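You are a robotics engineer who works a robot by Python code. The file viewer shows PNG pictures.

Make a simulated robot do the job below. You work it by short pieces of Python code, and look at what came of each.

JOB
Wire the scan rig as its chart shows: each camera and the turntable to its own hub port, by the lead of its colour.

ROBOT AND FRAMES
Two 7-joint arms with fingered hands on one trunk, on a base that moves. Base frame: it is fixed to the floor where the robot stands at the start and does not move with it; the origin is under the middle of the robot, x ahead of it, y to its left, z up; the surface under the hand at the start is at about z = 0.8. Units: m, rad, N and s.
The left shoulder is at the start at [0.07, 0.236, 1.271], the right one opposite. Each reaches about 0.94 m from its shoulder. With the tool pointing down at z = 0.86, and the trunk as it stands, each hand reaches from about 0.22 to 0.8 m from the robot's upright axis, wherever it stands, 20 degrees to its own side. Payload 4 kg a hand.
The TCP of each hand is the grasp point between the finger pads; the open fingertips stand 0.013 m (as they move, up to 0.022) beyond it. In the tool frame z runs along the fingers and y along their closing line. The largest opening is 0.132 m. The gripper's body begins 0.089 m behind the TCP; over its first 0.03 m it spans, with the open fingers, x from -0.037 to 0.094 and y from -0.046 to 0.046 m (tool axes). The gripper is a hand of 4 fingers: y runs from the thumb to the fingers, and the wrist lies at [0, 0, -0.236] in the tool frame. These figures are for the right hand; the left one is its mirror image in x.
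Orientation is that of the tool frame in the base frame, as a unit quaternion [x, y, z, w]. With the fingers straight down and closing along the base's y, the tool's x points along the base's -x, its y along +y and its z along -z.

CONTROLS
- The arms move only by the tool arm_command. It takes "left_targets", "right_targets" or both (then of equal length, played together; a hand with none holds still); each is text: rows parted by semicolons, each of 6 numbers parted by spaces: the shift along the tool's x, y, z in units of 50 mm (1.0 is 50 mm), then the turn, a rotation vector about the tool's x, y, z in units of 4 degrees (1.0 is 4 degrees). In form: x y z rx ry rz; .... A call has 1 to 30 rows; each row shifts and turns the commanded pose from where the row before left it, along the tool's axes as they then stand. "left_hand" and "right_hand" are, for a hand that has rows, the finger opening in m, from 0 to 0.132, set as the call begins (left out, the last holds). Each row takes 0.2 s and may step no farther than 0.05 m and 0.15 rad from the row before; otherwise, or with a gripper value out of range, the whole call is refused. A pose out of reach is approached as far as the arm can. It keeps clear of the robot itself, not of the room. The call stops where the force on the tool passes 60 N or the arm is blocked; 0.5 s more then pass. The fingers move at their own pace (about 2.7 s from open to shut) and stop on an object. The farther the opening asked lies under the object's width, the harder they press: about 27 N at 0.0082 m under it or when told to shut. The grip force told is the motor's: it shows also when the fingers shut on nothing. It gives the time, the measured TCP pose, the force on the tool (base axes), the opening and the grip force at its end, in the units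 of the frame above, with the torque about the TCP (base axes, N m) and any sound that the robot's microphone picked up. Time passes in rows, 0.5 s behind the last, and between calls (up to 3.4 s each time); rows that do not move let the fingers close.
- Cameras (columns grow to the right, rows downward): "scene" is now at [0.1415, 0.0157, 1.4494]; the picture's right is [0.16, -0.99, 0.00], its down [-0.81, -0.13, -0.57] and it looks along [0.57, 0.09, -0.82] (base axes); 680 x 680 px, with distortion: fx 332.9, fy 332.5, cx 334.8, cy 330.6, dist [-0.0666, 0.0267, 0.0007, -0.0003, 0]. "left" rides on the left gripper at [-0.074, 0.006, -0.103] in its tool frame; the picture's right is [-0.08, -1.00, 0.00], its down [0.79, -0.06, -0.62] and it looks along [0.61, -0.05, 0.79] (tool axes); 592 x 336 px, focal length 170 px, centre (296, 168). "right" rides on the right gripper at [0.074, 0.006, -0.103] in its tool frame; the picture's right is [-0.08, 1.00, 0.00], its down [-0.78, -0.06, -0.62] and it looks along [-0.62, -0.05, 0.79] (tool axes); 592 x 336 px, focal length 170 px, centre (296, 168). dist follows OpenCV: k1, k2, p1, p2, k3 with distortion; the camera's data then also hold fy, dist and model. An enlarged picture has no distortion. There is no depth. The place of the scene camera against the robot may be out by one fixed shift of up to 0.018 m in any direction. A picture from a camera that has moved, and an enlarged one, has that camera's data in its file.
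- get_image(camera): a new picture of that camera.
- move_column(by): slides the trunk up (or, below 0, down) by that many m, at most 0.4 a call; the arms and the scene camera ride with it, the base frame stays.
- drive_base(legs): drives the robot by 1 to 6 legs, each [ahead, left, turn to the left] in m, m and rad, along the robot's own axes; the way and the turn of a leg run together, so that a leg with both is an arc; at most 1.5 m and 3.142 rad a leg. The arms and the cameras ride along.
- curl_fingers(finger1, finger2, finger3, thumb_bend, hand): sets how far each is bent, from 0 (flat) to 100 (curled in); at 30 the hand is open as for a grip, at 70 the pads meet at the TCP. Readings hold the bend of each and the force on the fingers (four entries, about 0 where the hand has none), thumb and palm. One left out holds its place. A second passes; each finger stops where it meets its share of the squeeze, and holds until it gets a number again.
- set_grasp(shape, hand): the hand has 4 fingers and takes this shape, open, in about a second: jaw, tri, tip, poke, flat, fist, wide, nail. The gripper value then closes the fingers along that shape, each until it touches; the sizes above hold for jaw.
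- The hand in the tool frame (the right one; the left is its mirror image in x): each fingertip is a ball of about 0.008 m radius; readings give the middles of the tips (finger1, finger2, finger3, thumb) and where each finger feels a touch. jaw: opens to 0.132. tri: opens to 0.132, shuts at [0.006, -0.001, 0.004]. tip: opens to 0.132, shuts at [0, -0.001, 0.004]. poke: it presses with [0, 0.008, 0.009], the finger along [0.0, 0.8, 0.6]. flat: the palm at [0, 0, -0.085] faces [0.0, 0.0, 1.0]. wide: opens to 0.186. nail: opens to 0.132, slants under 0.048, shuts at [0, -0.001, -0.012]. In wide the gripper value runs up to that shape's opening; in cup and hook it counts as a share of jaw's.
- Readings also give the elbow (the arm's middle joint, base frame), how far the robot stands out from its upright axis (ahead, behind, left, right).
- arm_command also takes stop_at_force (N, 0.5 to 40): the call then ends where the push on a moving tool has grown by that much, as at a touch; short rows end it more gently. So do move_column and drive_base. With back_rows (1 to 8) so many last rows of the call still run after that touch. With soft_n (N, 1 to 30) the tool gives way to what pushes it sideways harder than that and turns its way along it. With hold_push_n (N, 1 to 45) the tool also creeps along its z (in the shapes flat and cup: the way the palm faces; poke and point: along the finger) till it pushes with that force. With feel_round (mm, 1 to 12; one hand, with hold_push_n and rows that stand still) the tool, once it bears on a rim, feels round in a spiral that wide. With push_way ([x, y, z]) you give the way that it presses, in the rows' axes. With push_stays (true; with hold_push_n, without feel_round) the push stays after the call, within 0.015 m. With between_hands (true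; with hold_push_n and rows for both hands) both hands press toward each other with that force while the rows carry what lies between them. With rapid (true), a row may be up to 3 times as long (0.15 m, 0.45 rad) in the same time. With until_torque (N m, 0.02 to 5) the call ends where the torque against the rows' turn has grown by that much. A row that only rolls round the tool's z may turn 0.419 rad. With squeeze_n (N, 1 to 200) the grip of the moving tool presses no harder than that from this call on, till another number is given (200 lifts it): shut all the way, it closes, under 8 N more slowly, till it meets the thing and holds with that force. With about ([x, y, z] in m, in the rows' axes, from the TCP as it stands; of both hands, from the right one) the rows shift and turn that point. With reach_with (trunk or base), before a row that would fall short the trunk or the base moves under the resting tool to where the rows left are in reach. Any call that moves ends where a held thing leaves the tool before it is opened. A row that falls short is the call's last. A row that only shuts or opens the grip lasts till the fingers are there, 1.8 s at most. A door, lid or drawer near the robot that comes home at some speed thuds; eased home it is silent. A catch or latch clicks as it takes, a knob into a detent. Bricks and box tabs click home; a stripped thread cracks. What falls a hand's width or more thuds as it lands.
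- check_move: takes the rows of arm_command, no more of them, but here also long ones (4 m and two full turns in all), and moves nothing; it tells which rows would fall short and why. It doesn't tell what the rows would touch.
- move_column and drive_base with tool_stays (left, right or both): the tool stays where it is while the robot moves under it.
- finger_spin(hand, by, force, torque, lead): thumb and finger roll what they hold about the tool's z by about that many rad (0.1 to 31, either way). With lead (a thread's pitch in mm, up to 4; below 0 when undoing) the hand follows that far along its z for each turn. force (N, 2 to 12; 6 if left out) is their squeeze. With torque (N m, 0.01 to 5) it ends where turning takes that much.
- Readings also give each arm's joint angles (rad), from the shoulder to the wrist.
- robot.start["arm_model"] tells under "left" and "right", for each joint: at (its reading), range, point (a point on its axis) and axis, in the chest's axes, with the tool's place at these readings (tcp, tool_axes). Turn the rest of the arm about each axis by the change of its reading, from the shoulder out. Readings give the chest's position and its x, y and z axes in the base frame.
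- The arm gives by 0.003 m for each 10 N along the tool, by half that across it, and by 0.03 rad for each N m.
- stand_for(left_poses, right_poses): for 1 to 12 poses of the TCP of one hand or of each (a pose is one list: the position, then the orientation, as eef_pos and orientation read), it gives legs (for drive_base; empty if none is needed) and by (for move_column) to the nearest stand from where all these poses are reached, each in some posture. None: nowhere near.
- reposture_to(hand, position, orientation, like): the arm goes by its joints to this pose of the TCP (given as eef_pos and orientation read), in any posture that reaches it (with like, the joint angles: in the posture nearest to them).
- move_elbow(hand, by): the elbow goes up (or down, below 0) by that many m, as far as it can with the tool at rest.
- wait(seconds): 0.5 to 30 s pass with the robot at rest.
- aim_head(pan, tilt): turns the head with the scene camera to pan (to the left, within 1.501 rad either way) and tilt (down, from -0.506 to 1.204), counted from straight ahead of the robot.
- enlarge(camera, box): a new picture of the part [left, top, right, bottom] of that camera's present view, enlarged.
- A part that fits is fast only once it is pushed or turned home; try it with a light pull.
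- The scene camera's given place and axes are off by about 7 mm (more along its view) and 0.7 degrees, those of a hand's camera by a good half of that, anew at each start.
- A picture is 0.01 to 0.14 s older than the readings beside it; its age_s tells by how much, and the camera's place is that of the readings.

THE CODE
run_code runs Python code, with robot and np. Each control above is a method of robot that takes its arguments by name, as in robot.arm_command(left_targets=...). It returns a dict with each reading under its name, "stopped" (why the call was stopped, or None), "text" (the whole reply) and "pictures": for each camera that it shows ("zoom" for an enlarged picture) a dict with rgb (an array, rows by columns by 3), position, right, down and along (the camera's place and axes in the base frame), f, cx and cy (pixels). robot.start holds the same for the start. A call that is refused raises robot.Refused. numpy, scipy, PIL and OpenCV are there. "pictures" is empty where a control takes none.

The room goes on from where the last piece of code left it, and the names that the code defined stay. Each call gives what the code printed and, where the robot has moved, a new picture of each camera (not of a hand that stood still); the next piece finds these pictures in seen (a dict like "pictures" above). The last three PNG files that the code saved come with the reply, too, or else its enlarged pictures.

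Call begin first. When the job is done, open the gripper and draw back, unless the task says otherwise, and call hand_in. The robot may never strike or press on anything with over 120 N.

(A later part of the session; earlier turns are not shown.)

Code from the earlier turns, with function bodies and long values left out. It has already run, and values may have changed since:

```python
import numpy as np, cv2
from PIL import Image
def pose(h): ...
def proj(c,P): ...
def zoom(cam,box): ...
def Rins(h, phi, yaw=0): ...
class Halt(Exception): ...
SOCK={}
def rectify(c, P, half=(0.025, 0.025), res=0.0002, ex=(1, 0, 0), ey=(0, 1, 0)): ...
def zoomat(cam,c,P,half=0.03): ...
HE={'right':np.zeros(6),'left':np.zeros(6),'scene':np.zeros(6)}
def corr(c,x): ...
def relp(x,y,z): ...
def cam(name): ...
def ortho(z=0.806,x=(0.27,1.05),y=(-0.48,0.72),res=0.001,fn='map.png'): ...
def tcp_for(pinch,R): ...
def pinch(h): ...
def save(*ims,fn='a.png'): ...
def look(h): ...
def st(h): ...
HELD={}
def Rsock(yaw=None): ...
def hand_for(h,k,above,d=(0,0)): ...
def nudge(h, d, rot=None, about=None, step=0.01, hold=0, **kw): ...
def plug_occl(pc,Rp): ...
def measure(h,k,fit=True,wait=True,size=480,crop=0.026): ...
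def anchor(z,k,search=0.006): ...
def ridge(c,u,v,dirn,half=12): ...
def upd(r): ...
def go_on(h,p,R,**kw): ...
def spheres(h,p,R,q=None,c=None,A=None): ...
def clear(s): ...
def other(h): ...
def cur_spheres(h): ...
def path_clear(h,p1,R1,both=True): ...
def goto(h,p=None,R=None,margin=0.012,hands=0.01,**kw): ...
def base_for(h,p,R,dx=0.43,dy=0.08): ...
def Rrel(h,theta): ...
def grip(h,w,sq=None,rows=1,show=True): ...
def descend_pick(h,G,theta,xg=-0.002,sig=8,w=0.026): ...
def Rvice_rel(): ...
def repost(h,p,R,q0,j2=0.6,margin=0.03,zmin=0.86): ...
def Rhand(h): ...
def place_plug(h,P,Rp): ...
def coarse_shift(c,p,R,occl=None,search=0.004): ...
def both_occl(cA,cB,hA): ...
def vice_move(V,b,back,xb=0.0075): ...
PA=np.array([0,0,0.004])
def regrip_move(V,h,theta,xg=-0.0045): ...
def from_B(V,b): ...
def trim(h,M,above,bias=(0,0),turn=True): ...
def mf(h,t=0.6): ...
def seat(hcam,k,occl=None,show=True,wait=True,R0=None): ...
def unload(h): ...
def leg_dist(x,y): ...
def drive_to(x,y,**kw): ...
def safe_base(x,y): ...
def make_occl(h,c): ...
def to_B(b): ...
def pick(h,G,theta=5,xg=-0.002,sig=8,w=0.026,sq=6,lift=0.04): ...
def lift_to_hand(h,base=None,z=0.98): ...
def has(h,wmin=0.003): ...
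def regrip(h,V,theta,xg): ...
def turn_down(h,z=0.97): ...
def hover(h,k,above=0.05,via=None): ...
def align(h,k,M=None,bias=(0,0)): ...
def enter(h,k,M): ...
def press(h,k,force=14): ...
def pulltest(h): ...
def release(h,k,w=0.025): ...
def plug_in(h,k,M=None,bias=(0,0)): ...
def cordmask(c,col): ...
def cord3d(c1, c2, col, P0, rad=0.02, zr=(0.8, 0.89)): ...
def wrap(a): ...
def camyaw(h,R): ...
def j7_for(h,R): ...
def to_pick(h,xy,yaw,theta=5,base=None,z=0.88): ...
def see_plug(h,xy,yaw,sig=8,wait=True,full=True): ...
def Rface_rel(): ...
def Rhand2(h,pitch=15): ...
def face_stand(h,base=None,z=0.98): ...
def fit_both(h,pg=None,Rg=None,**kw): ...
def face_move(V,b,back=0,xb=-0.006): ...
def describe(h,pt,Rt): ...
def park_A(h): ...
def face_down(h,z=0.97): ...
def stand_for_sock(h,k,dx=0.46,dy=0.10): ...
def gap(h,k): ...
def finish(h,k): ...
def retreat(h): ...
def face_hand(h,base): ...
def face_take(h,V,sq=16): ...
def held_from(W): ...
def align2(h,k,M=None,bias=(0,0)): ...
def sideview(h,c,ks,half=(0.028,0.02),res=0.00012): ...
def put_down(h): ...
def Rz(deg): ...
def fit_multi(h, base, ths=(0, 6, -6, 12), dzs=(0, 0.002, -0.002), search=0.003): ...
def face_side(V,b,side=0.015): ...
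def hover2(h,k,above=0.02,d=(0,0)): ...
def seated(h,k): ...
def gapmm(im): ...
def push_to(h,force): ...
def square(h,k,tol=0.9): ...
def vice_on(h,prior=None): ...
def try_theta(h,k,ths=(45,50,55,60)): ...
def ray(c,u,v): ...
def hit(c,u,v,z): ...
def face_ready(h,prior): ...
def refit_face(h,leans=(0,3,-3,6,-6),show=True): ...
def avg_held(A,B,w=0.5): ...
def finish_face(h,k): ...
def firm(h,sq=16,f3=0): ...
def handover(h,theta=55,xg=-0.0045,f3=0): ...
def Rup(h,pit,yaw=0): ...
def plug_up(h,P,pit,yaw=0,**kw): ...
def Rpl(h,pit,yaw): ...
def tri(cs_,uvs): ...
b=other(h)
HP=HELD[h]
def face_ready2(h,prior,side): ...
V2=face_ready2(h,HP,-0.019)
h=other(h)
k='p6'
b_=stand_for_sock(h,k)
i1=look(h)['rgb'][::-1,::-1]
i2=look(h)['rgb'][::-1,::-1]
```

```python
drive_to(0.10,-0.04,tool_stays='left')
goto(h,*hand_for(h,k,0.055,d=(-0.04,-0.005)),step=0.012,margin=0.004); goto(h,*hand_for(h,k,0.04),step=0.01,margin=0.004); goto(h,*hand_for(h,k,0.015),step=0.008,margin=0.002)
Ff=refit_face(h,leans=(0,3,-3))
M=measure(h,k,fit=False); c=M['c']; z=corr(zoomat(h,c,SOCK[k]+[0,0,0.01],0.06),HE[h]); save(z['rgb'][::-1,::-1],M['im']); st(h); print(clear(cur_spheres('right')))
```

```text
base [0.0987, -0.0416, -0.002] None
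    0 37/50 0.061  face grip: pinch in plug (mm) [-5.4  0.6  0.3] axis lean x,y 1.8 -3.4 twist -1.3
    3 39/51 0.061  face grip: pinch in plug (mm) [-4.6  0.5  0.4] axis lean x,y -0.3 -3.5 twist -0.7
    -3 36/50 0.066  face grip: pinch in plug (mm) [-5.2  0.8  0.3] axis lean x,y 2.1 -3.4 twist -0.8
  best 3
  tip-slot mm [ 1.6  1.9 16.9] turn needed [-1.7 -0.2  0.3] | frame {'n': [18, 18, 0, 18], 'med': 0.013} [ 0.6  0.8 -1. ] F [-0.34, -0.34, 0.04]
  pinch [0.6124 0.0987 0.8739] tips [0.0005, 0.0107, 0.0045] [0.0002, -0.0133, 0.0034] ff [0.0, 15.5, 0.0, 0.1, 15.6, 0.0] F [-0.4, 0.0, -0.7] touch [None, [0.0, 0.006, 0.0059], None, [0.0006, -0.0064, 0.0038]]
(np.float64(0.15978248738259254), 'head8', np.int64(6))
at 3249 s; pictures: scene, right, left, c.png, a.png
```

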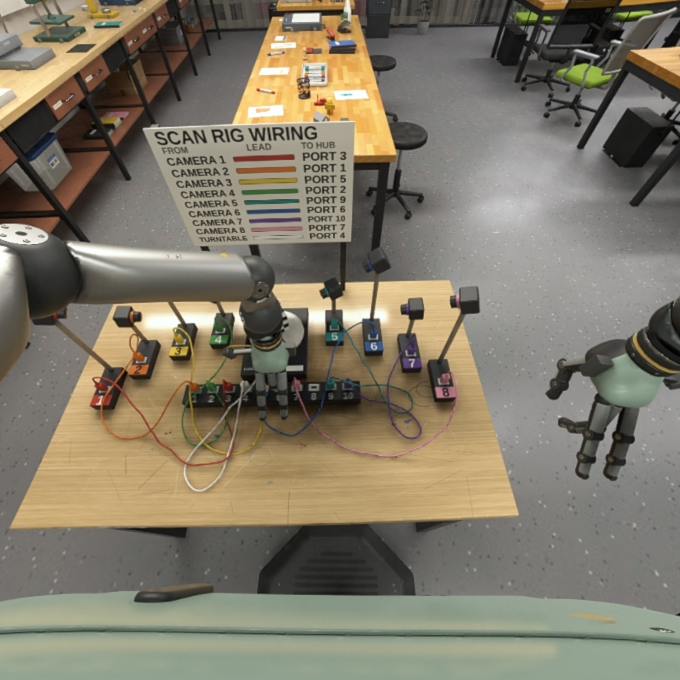

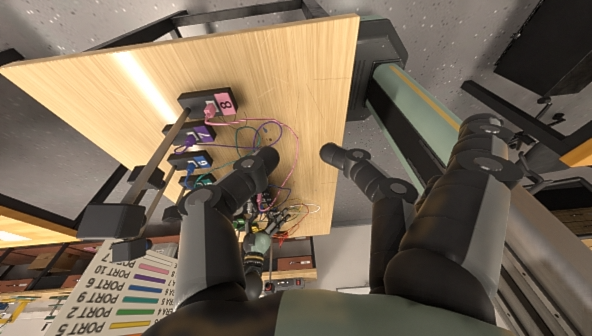

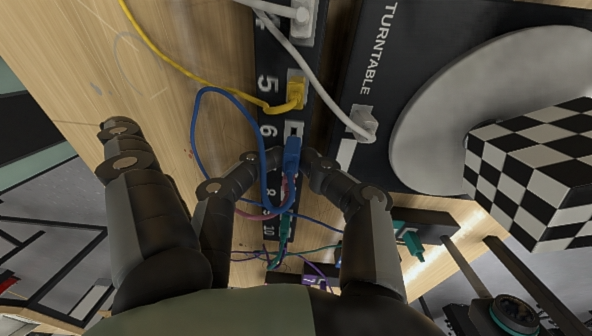

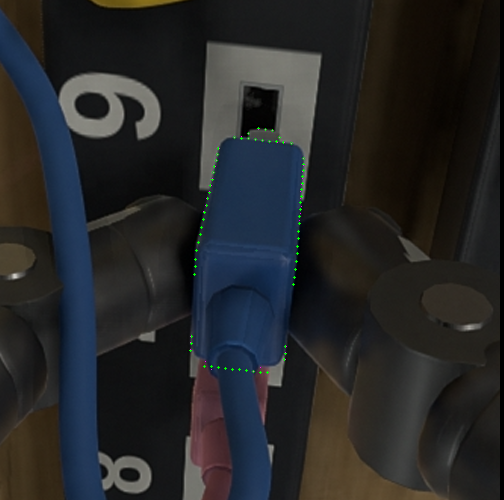

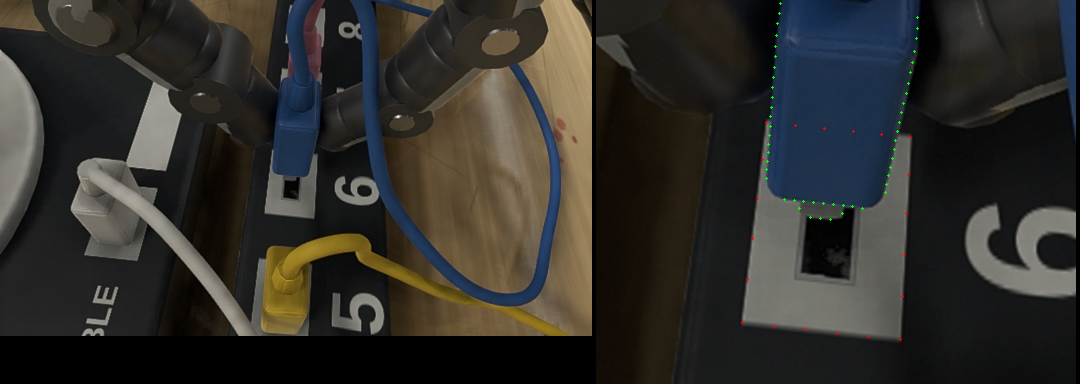

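```python
c=look(h); z=zoomat(h,c,SOCK[k],0.012); im=z['rgb'][::-1,::-1]; im=np.clip(im.astype(float)*2.0,0,255).astype(np.uint8)
z8=zoomat('scene',cam('scene'),SOCK['p8'],0.03)
save(cv2.resize(im,None,fx=1.5,fy=1.5),z8['rgb'])
print(HELD[h][0], Ff['res'][0][:2])
```

```text
[-0.0005 -0.0006  0.0085] (35.95, 3)
at 3249 s; pictures: scene, a.png
```

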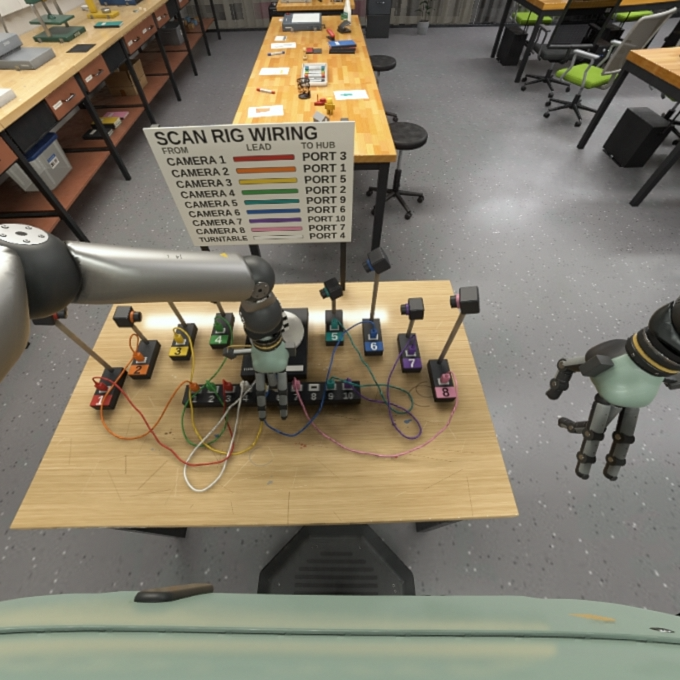

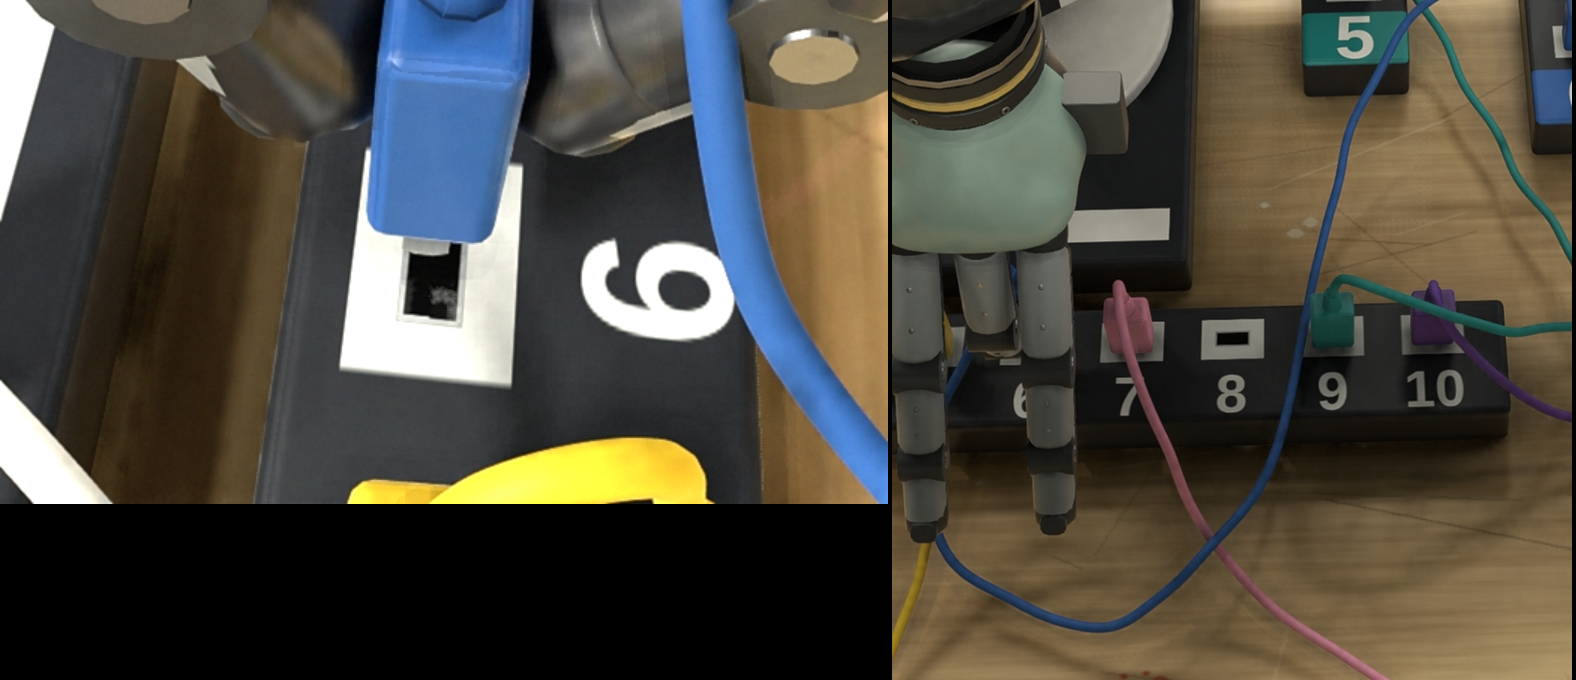

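```python
pt,Rt=HELD[h]; HELD[h]=(pt+0.001*np.array([0.553,-0.045,0.832]),Rt); describe(h,*HELD[h])
M=align2(h,k); M2=enter(h,k,M); save(M['im'],M2['im']); st(h)
```

```text
face grip: pinch in plug (mm) [-5.4 -0.1  0.4] axis lean x,y -0.3 -3.5 twist -0.7
  tip-slot mm [ 1.6  1.3 16.1] turn needed [-1.7 -0.2  0.3] | frame {'n': [18, 18, 0, 18], 'med': 0.012} [ 0.5  0.8 -1.1] F [-0.21, 0.12, 0.28]
  tip-slot mm [-0.5  0.6 10.3] turn needed [-0.8 -0.1  0.2] | frame {'n': [18, 18, 0, 17], 'med': 0.009} [-0.4 -0.3  0.5] F [-0.07, 0.3, -0.53]
  tip-slot mm [0.3 0.2 2.4] turn needed [-0.   0.1  0. ] | frame {'n': [18, 16, 0, 18], 'med': 0.011} [-0.2  0.  -1. ] F [-0.61, -0.14, -0.37]
  tip-slot mm [ 0.5  0.7 -1.9] turn needed [-0.  -0.  -0.1] | frame {'n': [18, 14, 0, 15], 'med': 0.01} [-0.5 -1.1 -0.7] F [-0.8, -0.11, -0.04]
  pinch [0.6102 0.0999 0.8552] tips [0.0005, 0.0107, 0.0045] [0.0002, -0.0133, 0.0034] ff [0.0, 16.4, 0.0, 0.0, 15.6, 0.0] F [-0.1, -0.4, -0.5] touch [None, [0.0001, 0.0061, 0.0052], None, [-0.0002, -0.0067, 0.0032]]
at 3255 s; pictures: scene, left, a.png
```

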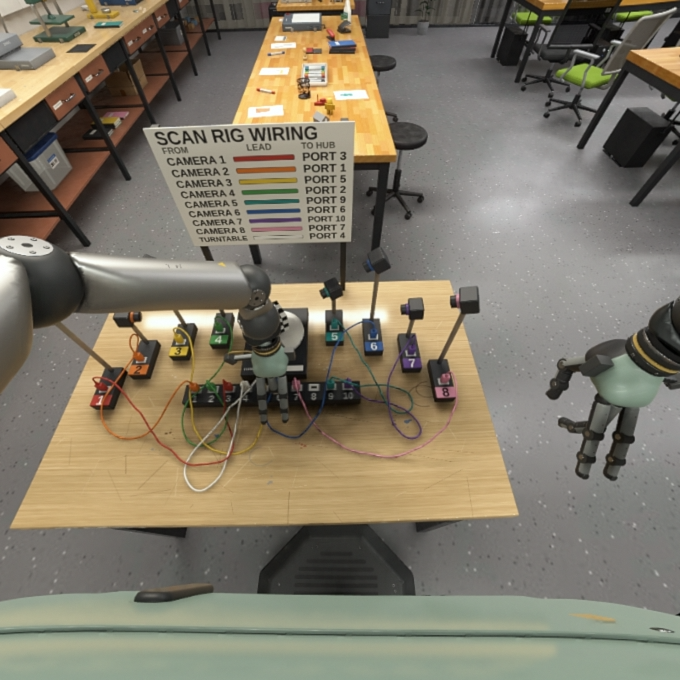

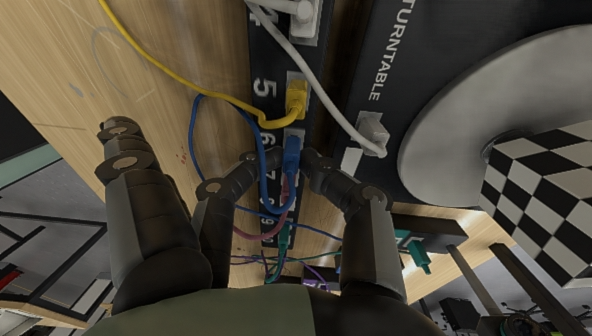

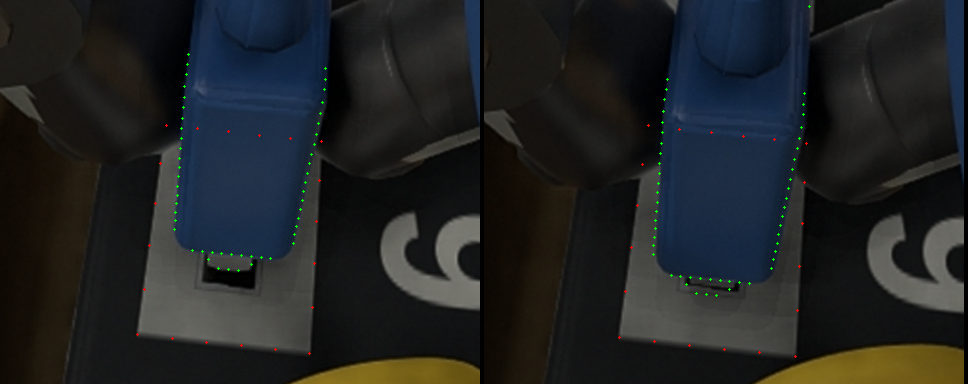

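```python
finish_face(h,k)
```

```text
tip-slot mm [  1.5  -0.3 -10. ] turn needed [ 0.2 -0.   0.1] | frame {'n': [16, 11, 0, 12], 'med': 0.013} [-0.  -0.3 -1.8] F [-3.29, -1.07, 13.11]
  pull [-0.05 -0.93 -3.19]
  gap 1.0 F [-2.4   1.05 11.66]
  gap after release 1.2
at 3280 s; pictures: scene, left, a.png
```

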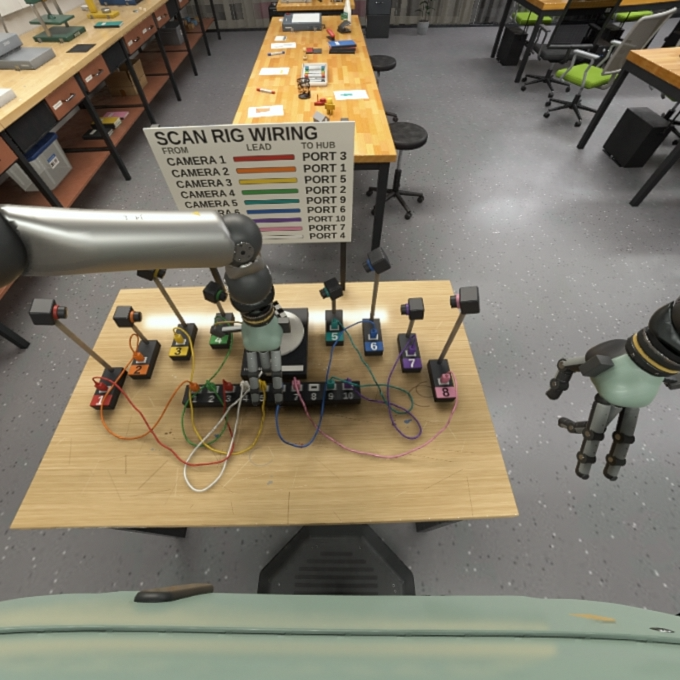

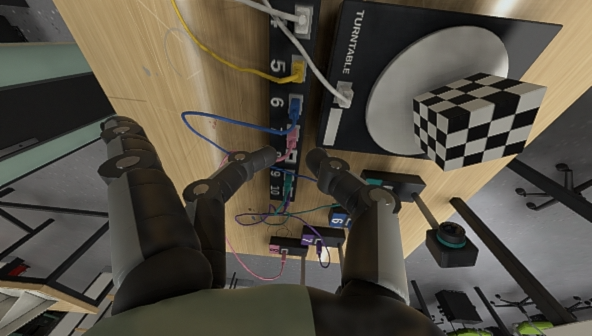

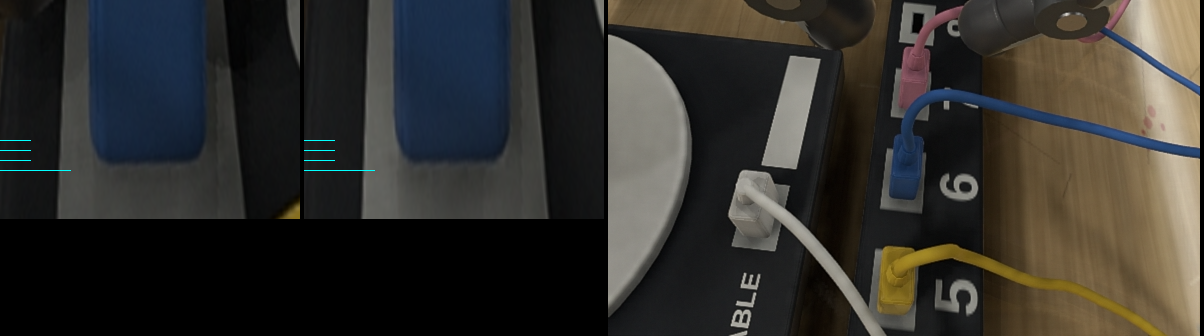

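```python
retreat(h); goto(h,relp(0.42,0.14,1.03)); drive_to(-0.18,-0.10,stop_at_force=10)
R=Rins(h,np.radians(55),0); goto(h,[0.43,0.06,1.0],R); goto(h,[0.45,0.06,0.915],R,step=0.02)
c=look(h); ims=sideview(h,c,['p5','p6','p7','p9','p10']); save(*ims)
```

```text
base [-0.1825, -0.0987, 0.005] None
at 3295 s; pictures: scene, right, left, a.png
```

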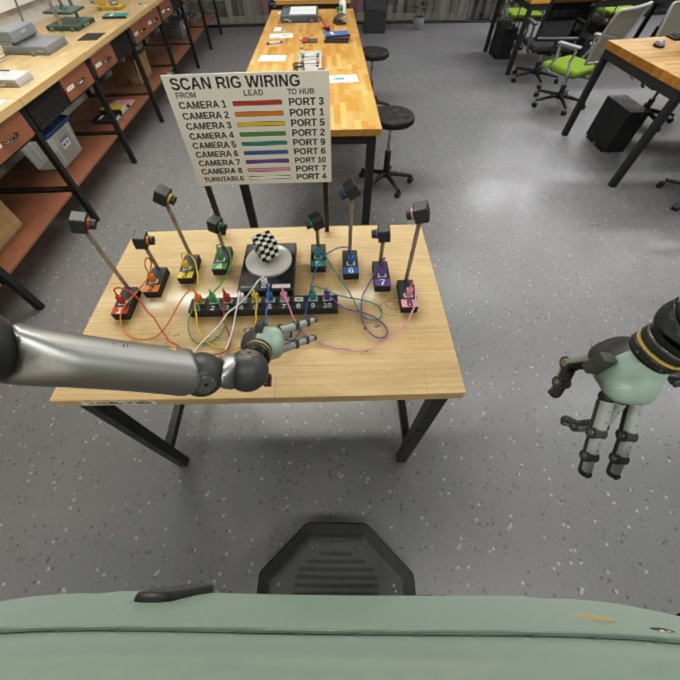

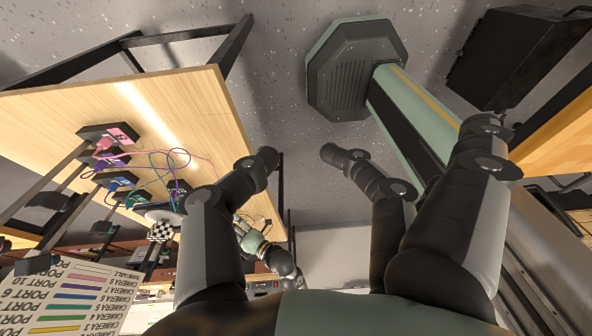

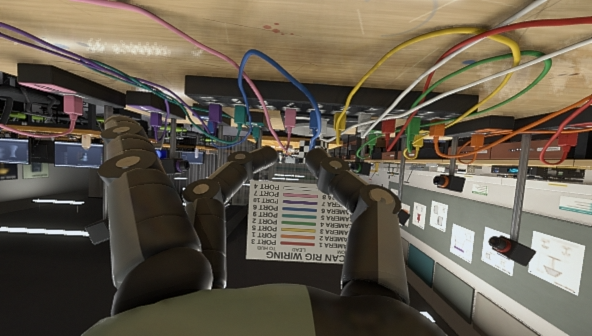

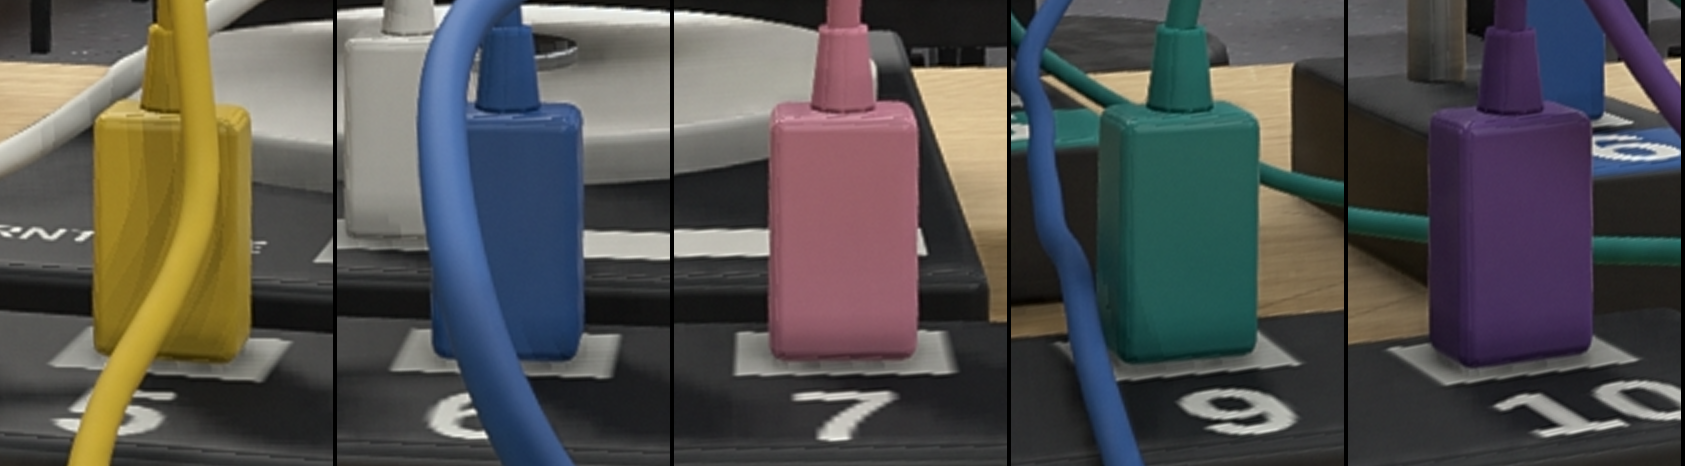

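```python
goto(h,[0.45,0.06,1.0],R,step=0.03); drive_to(-0.12,-0.32,stop_at_force=10)
R2=Rins(h,np.radians(45),0); goto(h,[0.55,-0.15,0.99],R2); c=look(h); print(c['position'],clear(cur_spheres(h)))
ims=sideview(h,c,['c5','c6','c7','c8']); save(*ims)
```

```text
base [-0.1176, -0.3198, -0.0] None
[ 0.4255 -0.1527  1.0097] (np.float64(0.10624122048280335), 'head8', np.int64(11))
at 3303 s; pictures: scene, right, left, a.png
```

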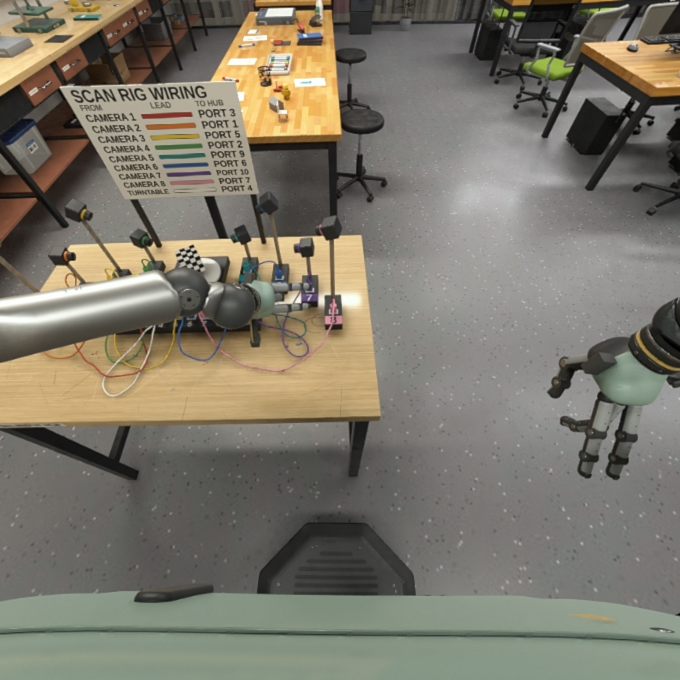

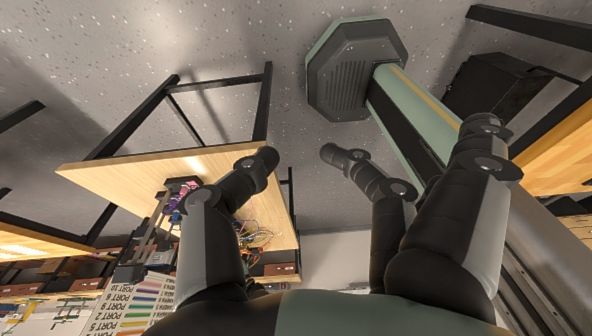

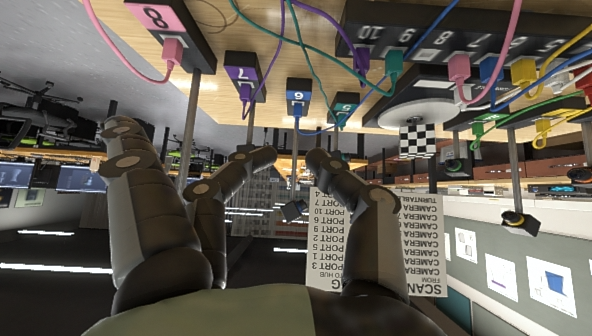

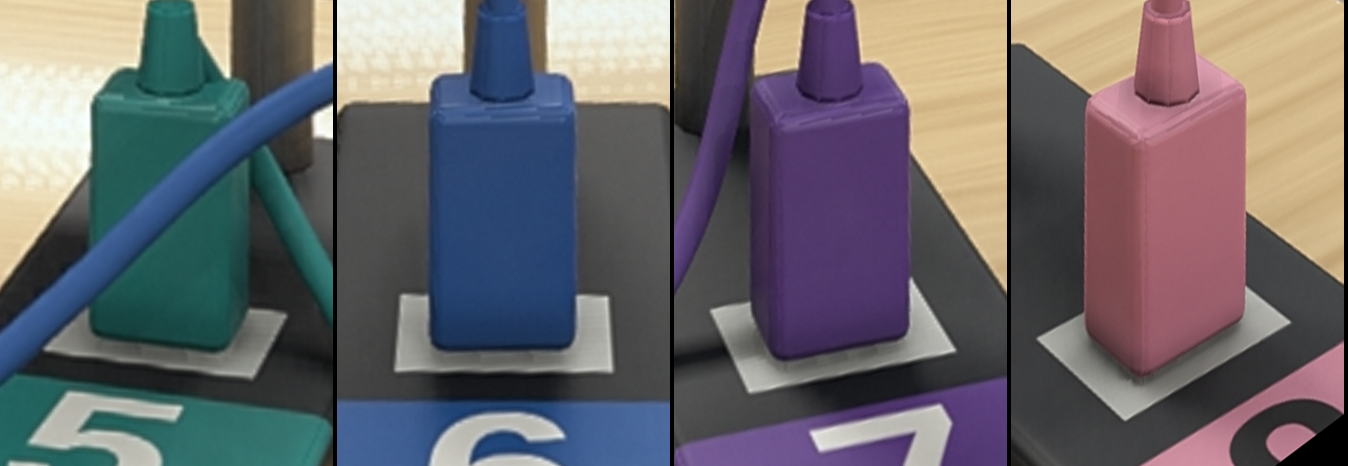

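```python
goto(h,[0.50,-0.15,1.03],R2); drive_to(-0.14,0.20,stop_at_force=10)
goto(h,[0.55,0.38,0.99],R2); c=look(h); print(c['position'],clear(cur_spheres(h)))
ims=sideview(h,c,['c1','c2','c3','c4','tt']); save(*ims)
goto(h,[0.46,0.25,1.0],R); goto(h,[0.46,0.25,0.95],R,step=0.02); c=look(h)
ims=sideview(h,c,['p1','p2','p3','p4','tt']); save(*ims,fn='b.png')
```

```text
base [-0.1379, 0.1995, 0.007] None
[0.4243 0.3762 1.0074] (np.float64(0.1435198758656134), 'head1', np.int64(6))
at 3319 s; pictures: scene, right, left, a.png, b.png
```

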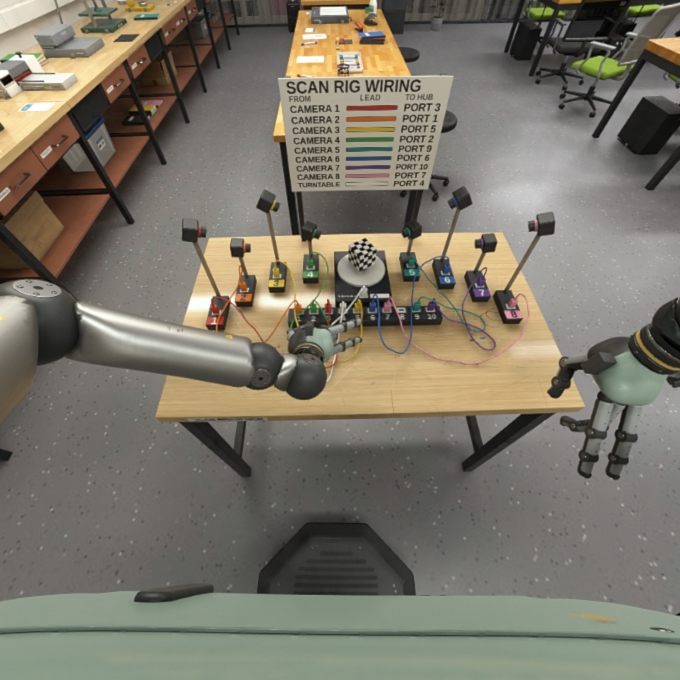

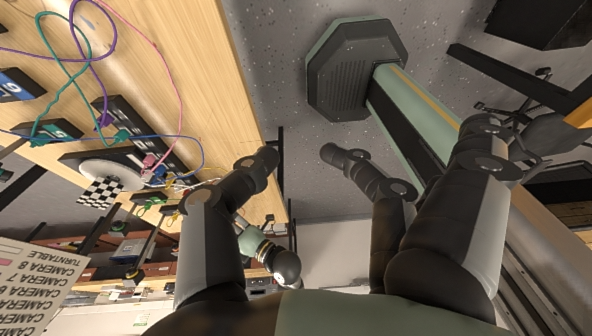

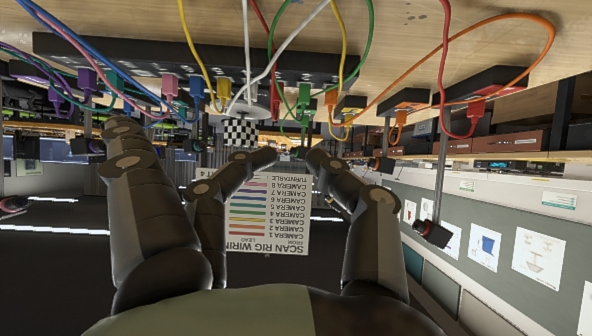

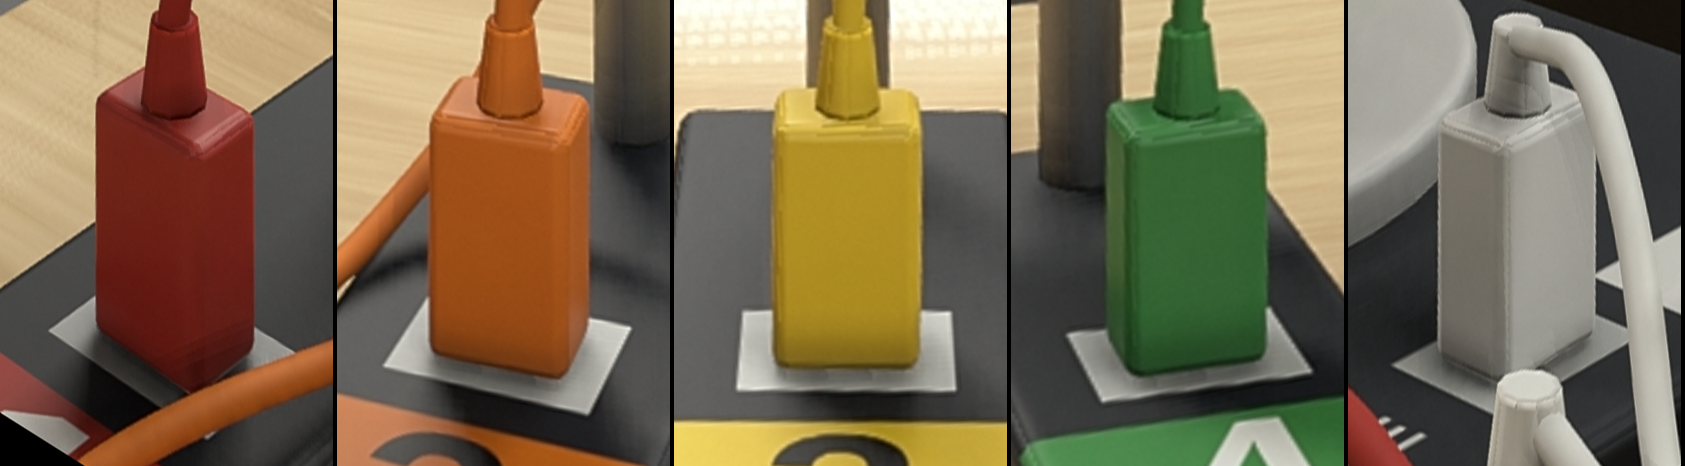

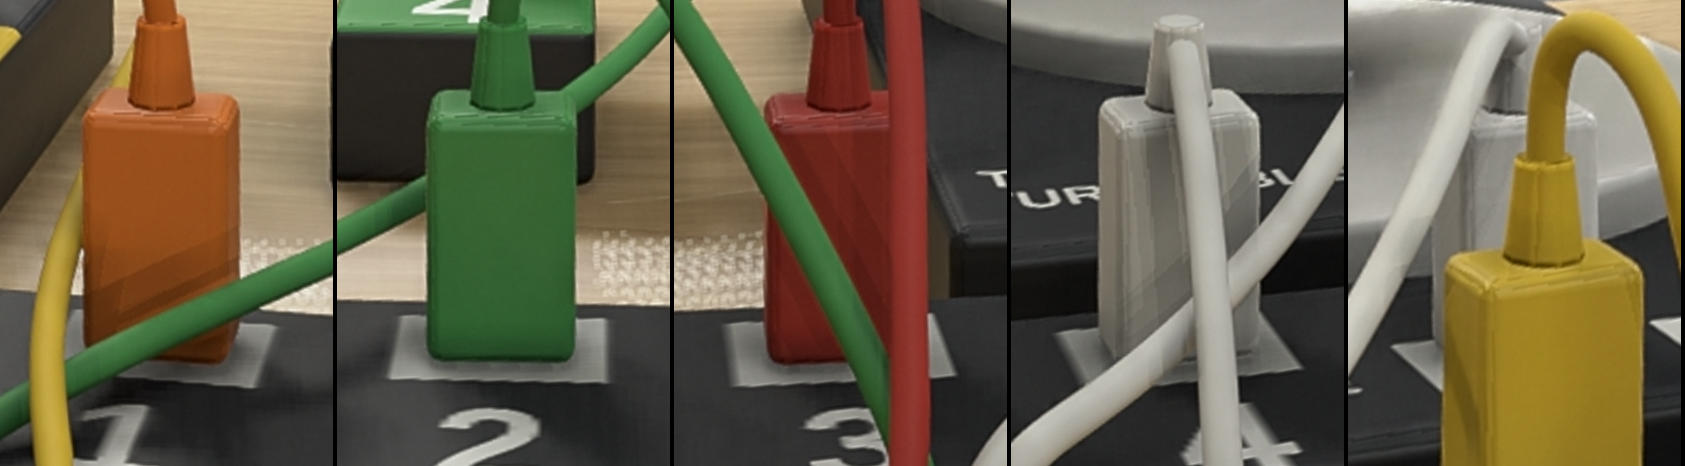

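```python
goto(h,[0.44,0.27,1.06],R,step=0.03)
Rd=Rins(h,np.radians(15),0)
goto(h,relp(0.42,0.34,1.12),Rd)
goto('right',relp(0.35,-0.36,1.14))
drive_to(-0.20,0.11,stop_at_force=10)
grip('left',0.10,rows=6,show=False); grip('right',0.10,rows=6,show=False)
upd(robot.wait(seconds=3))
for hh in ('left','right'): st(hh); print(clear(cur_spheres(hh)))
c=cam('scene'); u,v=proj(c,np.array([0.945,0.13,1.17]))[0]; save(zoom('scene',[round(u-100),round(v-85),round(u+100),round(v+85)])['rgb'])
ortho(x=(0.27,1.0),y=(-0.48,0.70));
```

```text
base [-0.203, 0.1101, 0.006] None
  pinch [0.2228 0.4461 1.1149] tips [-0.0005, 0.058, 0.0063] [0.0001, -0.0593, 0.004] ff [0.0, 0.1, 0.0, 0.0, 0.0, 0.0] F [0.5, -0.6, 0.5] touch None
(np.float64(0.39433694729172175), 'head1', np.int64(1))
  pinch [ 0.1476 -0.2509  1.1372] tips [0.0007, 0.0576, 0.0043] [-0.0001, -0.0588, 0.0042] ff [0.0, 0.0, 0.1, 0.0, 0.1, 0.1] F [0.0, 0.1, 0.0] touch None
(np.float64(0.44774084408715176), 'head8', np.int64(6))
at 3338 s; pictures: scene, right, left, a.png, map.png
```

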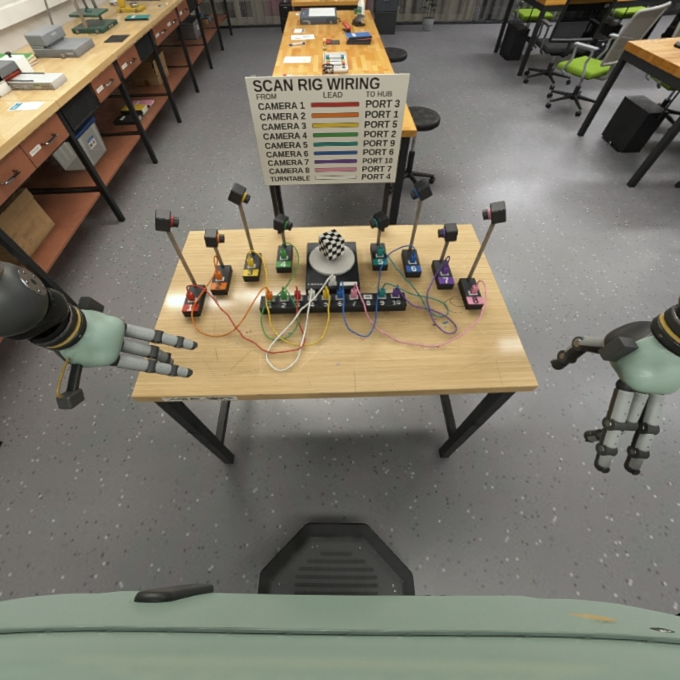

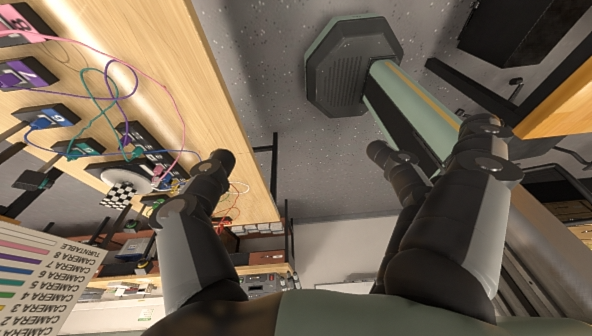

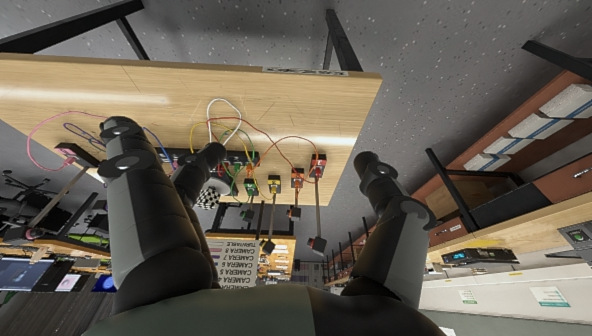

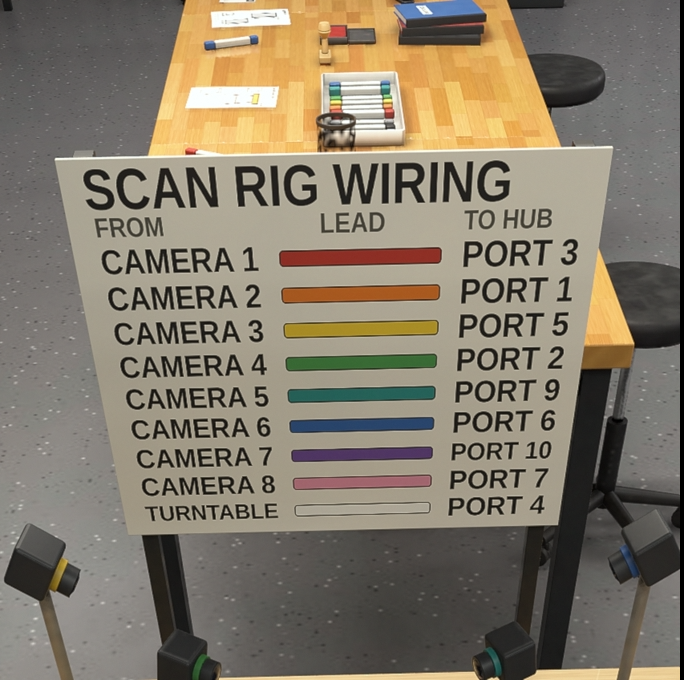

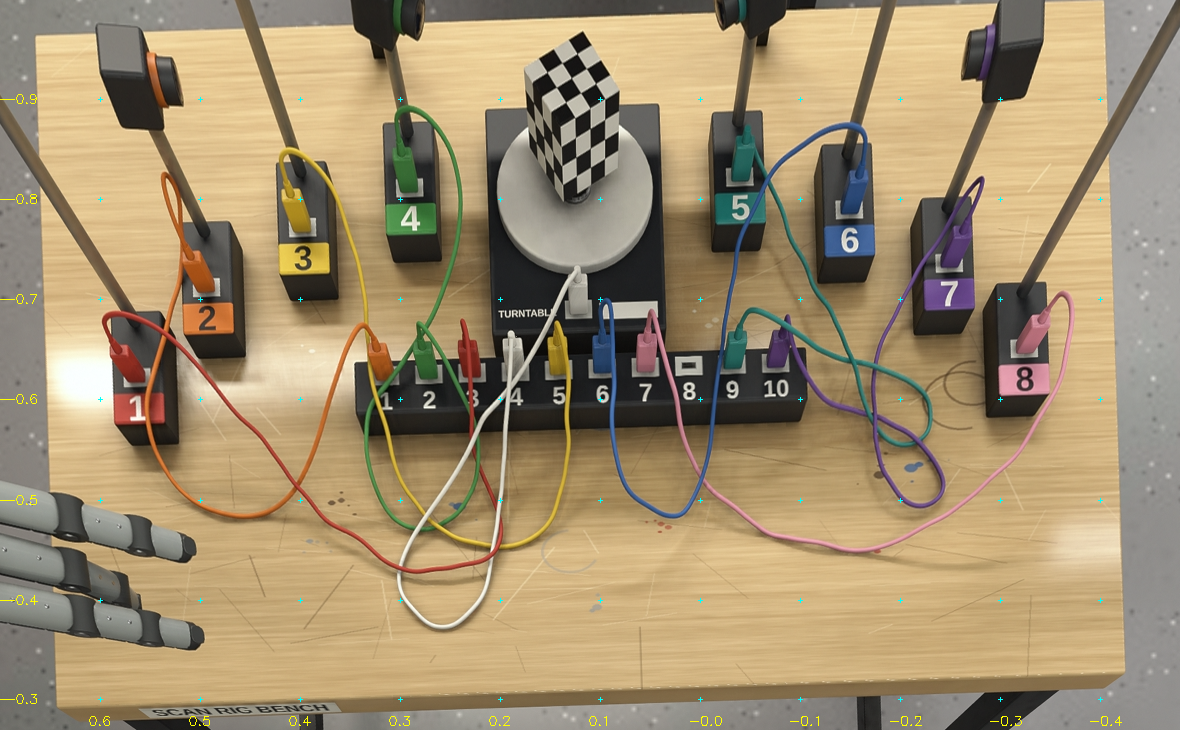

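```python
c0=corr(robot.start['pictures']['scene'],HE['scene']) if 'pictures' in robot.start else None
c1=cam('scene'); P=[0.72,0.11,0.829]; half=(0.2,0.52)
try:
    a,_=rectify(c0,P,half,0.001)
except Exception as e:
    print(e); a=cv2.resize(robot.start['pictures']['scene']['rgb'][220:420,80:600],None,fx=2,fy=2)
b_,_=rectify(c1,P,half,0.001)
W_=max(a.shape[1],b_.shape[1]); Image.fromarray(np.vstack([np.pad(i,((0,4),(0,W_-i.shape[1]),(0,0))) for i in (a,b_)])).save('b.png')
```

```text
at 3338 s; pictures: b.png
```

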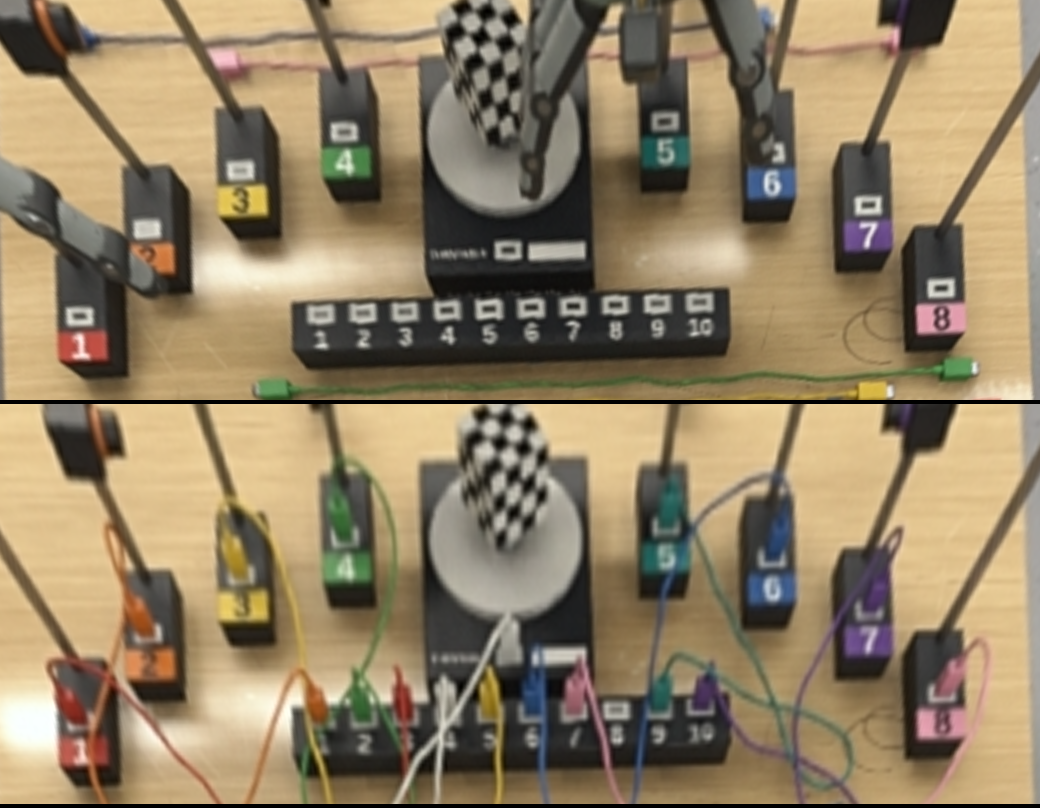

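Request:
hand_in()

```text
Handed in.
```

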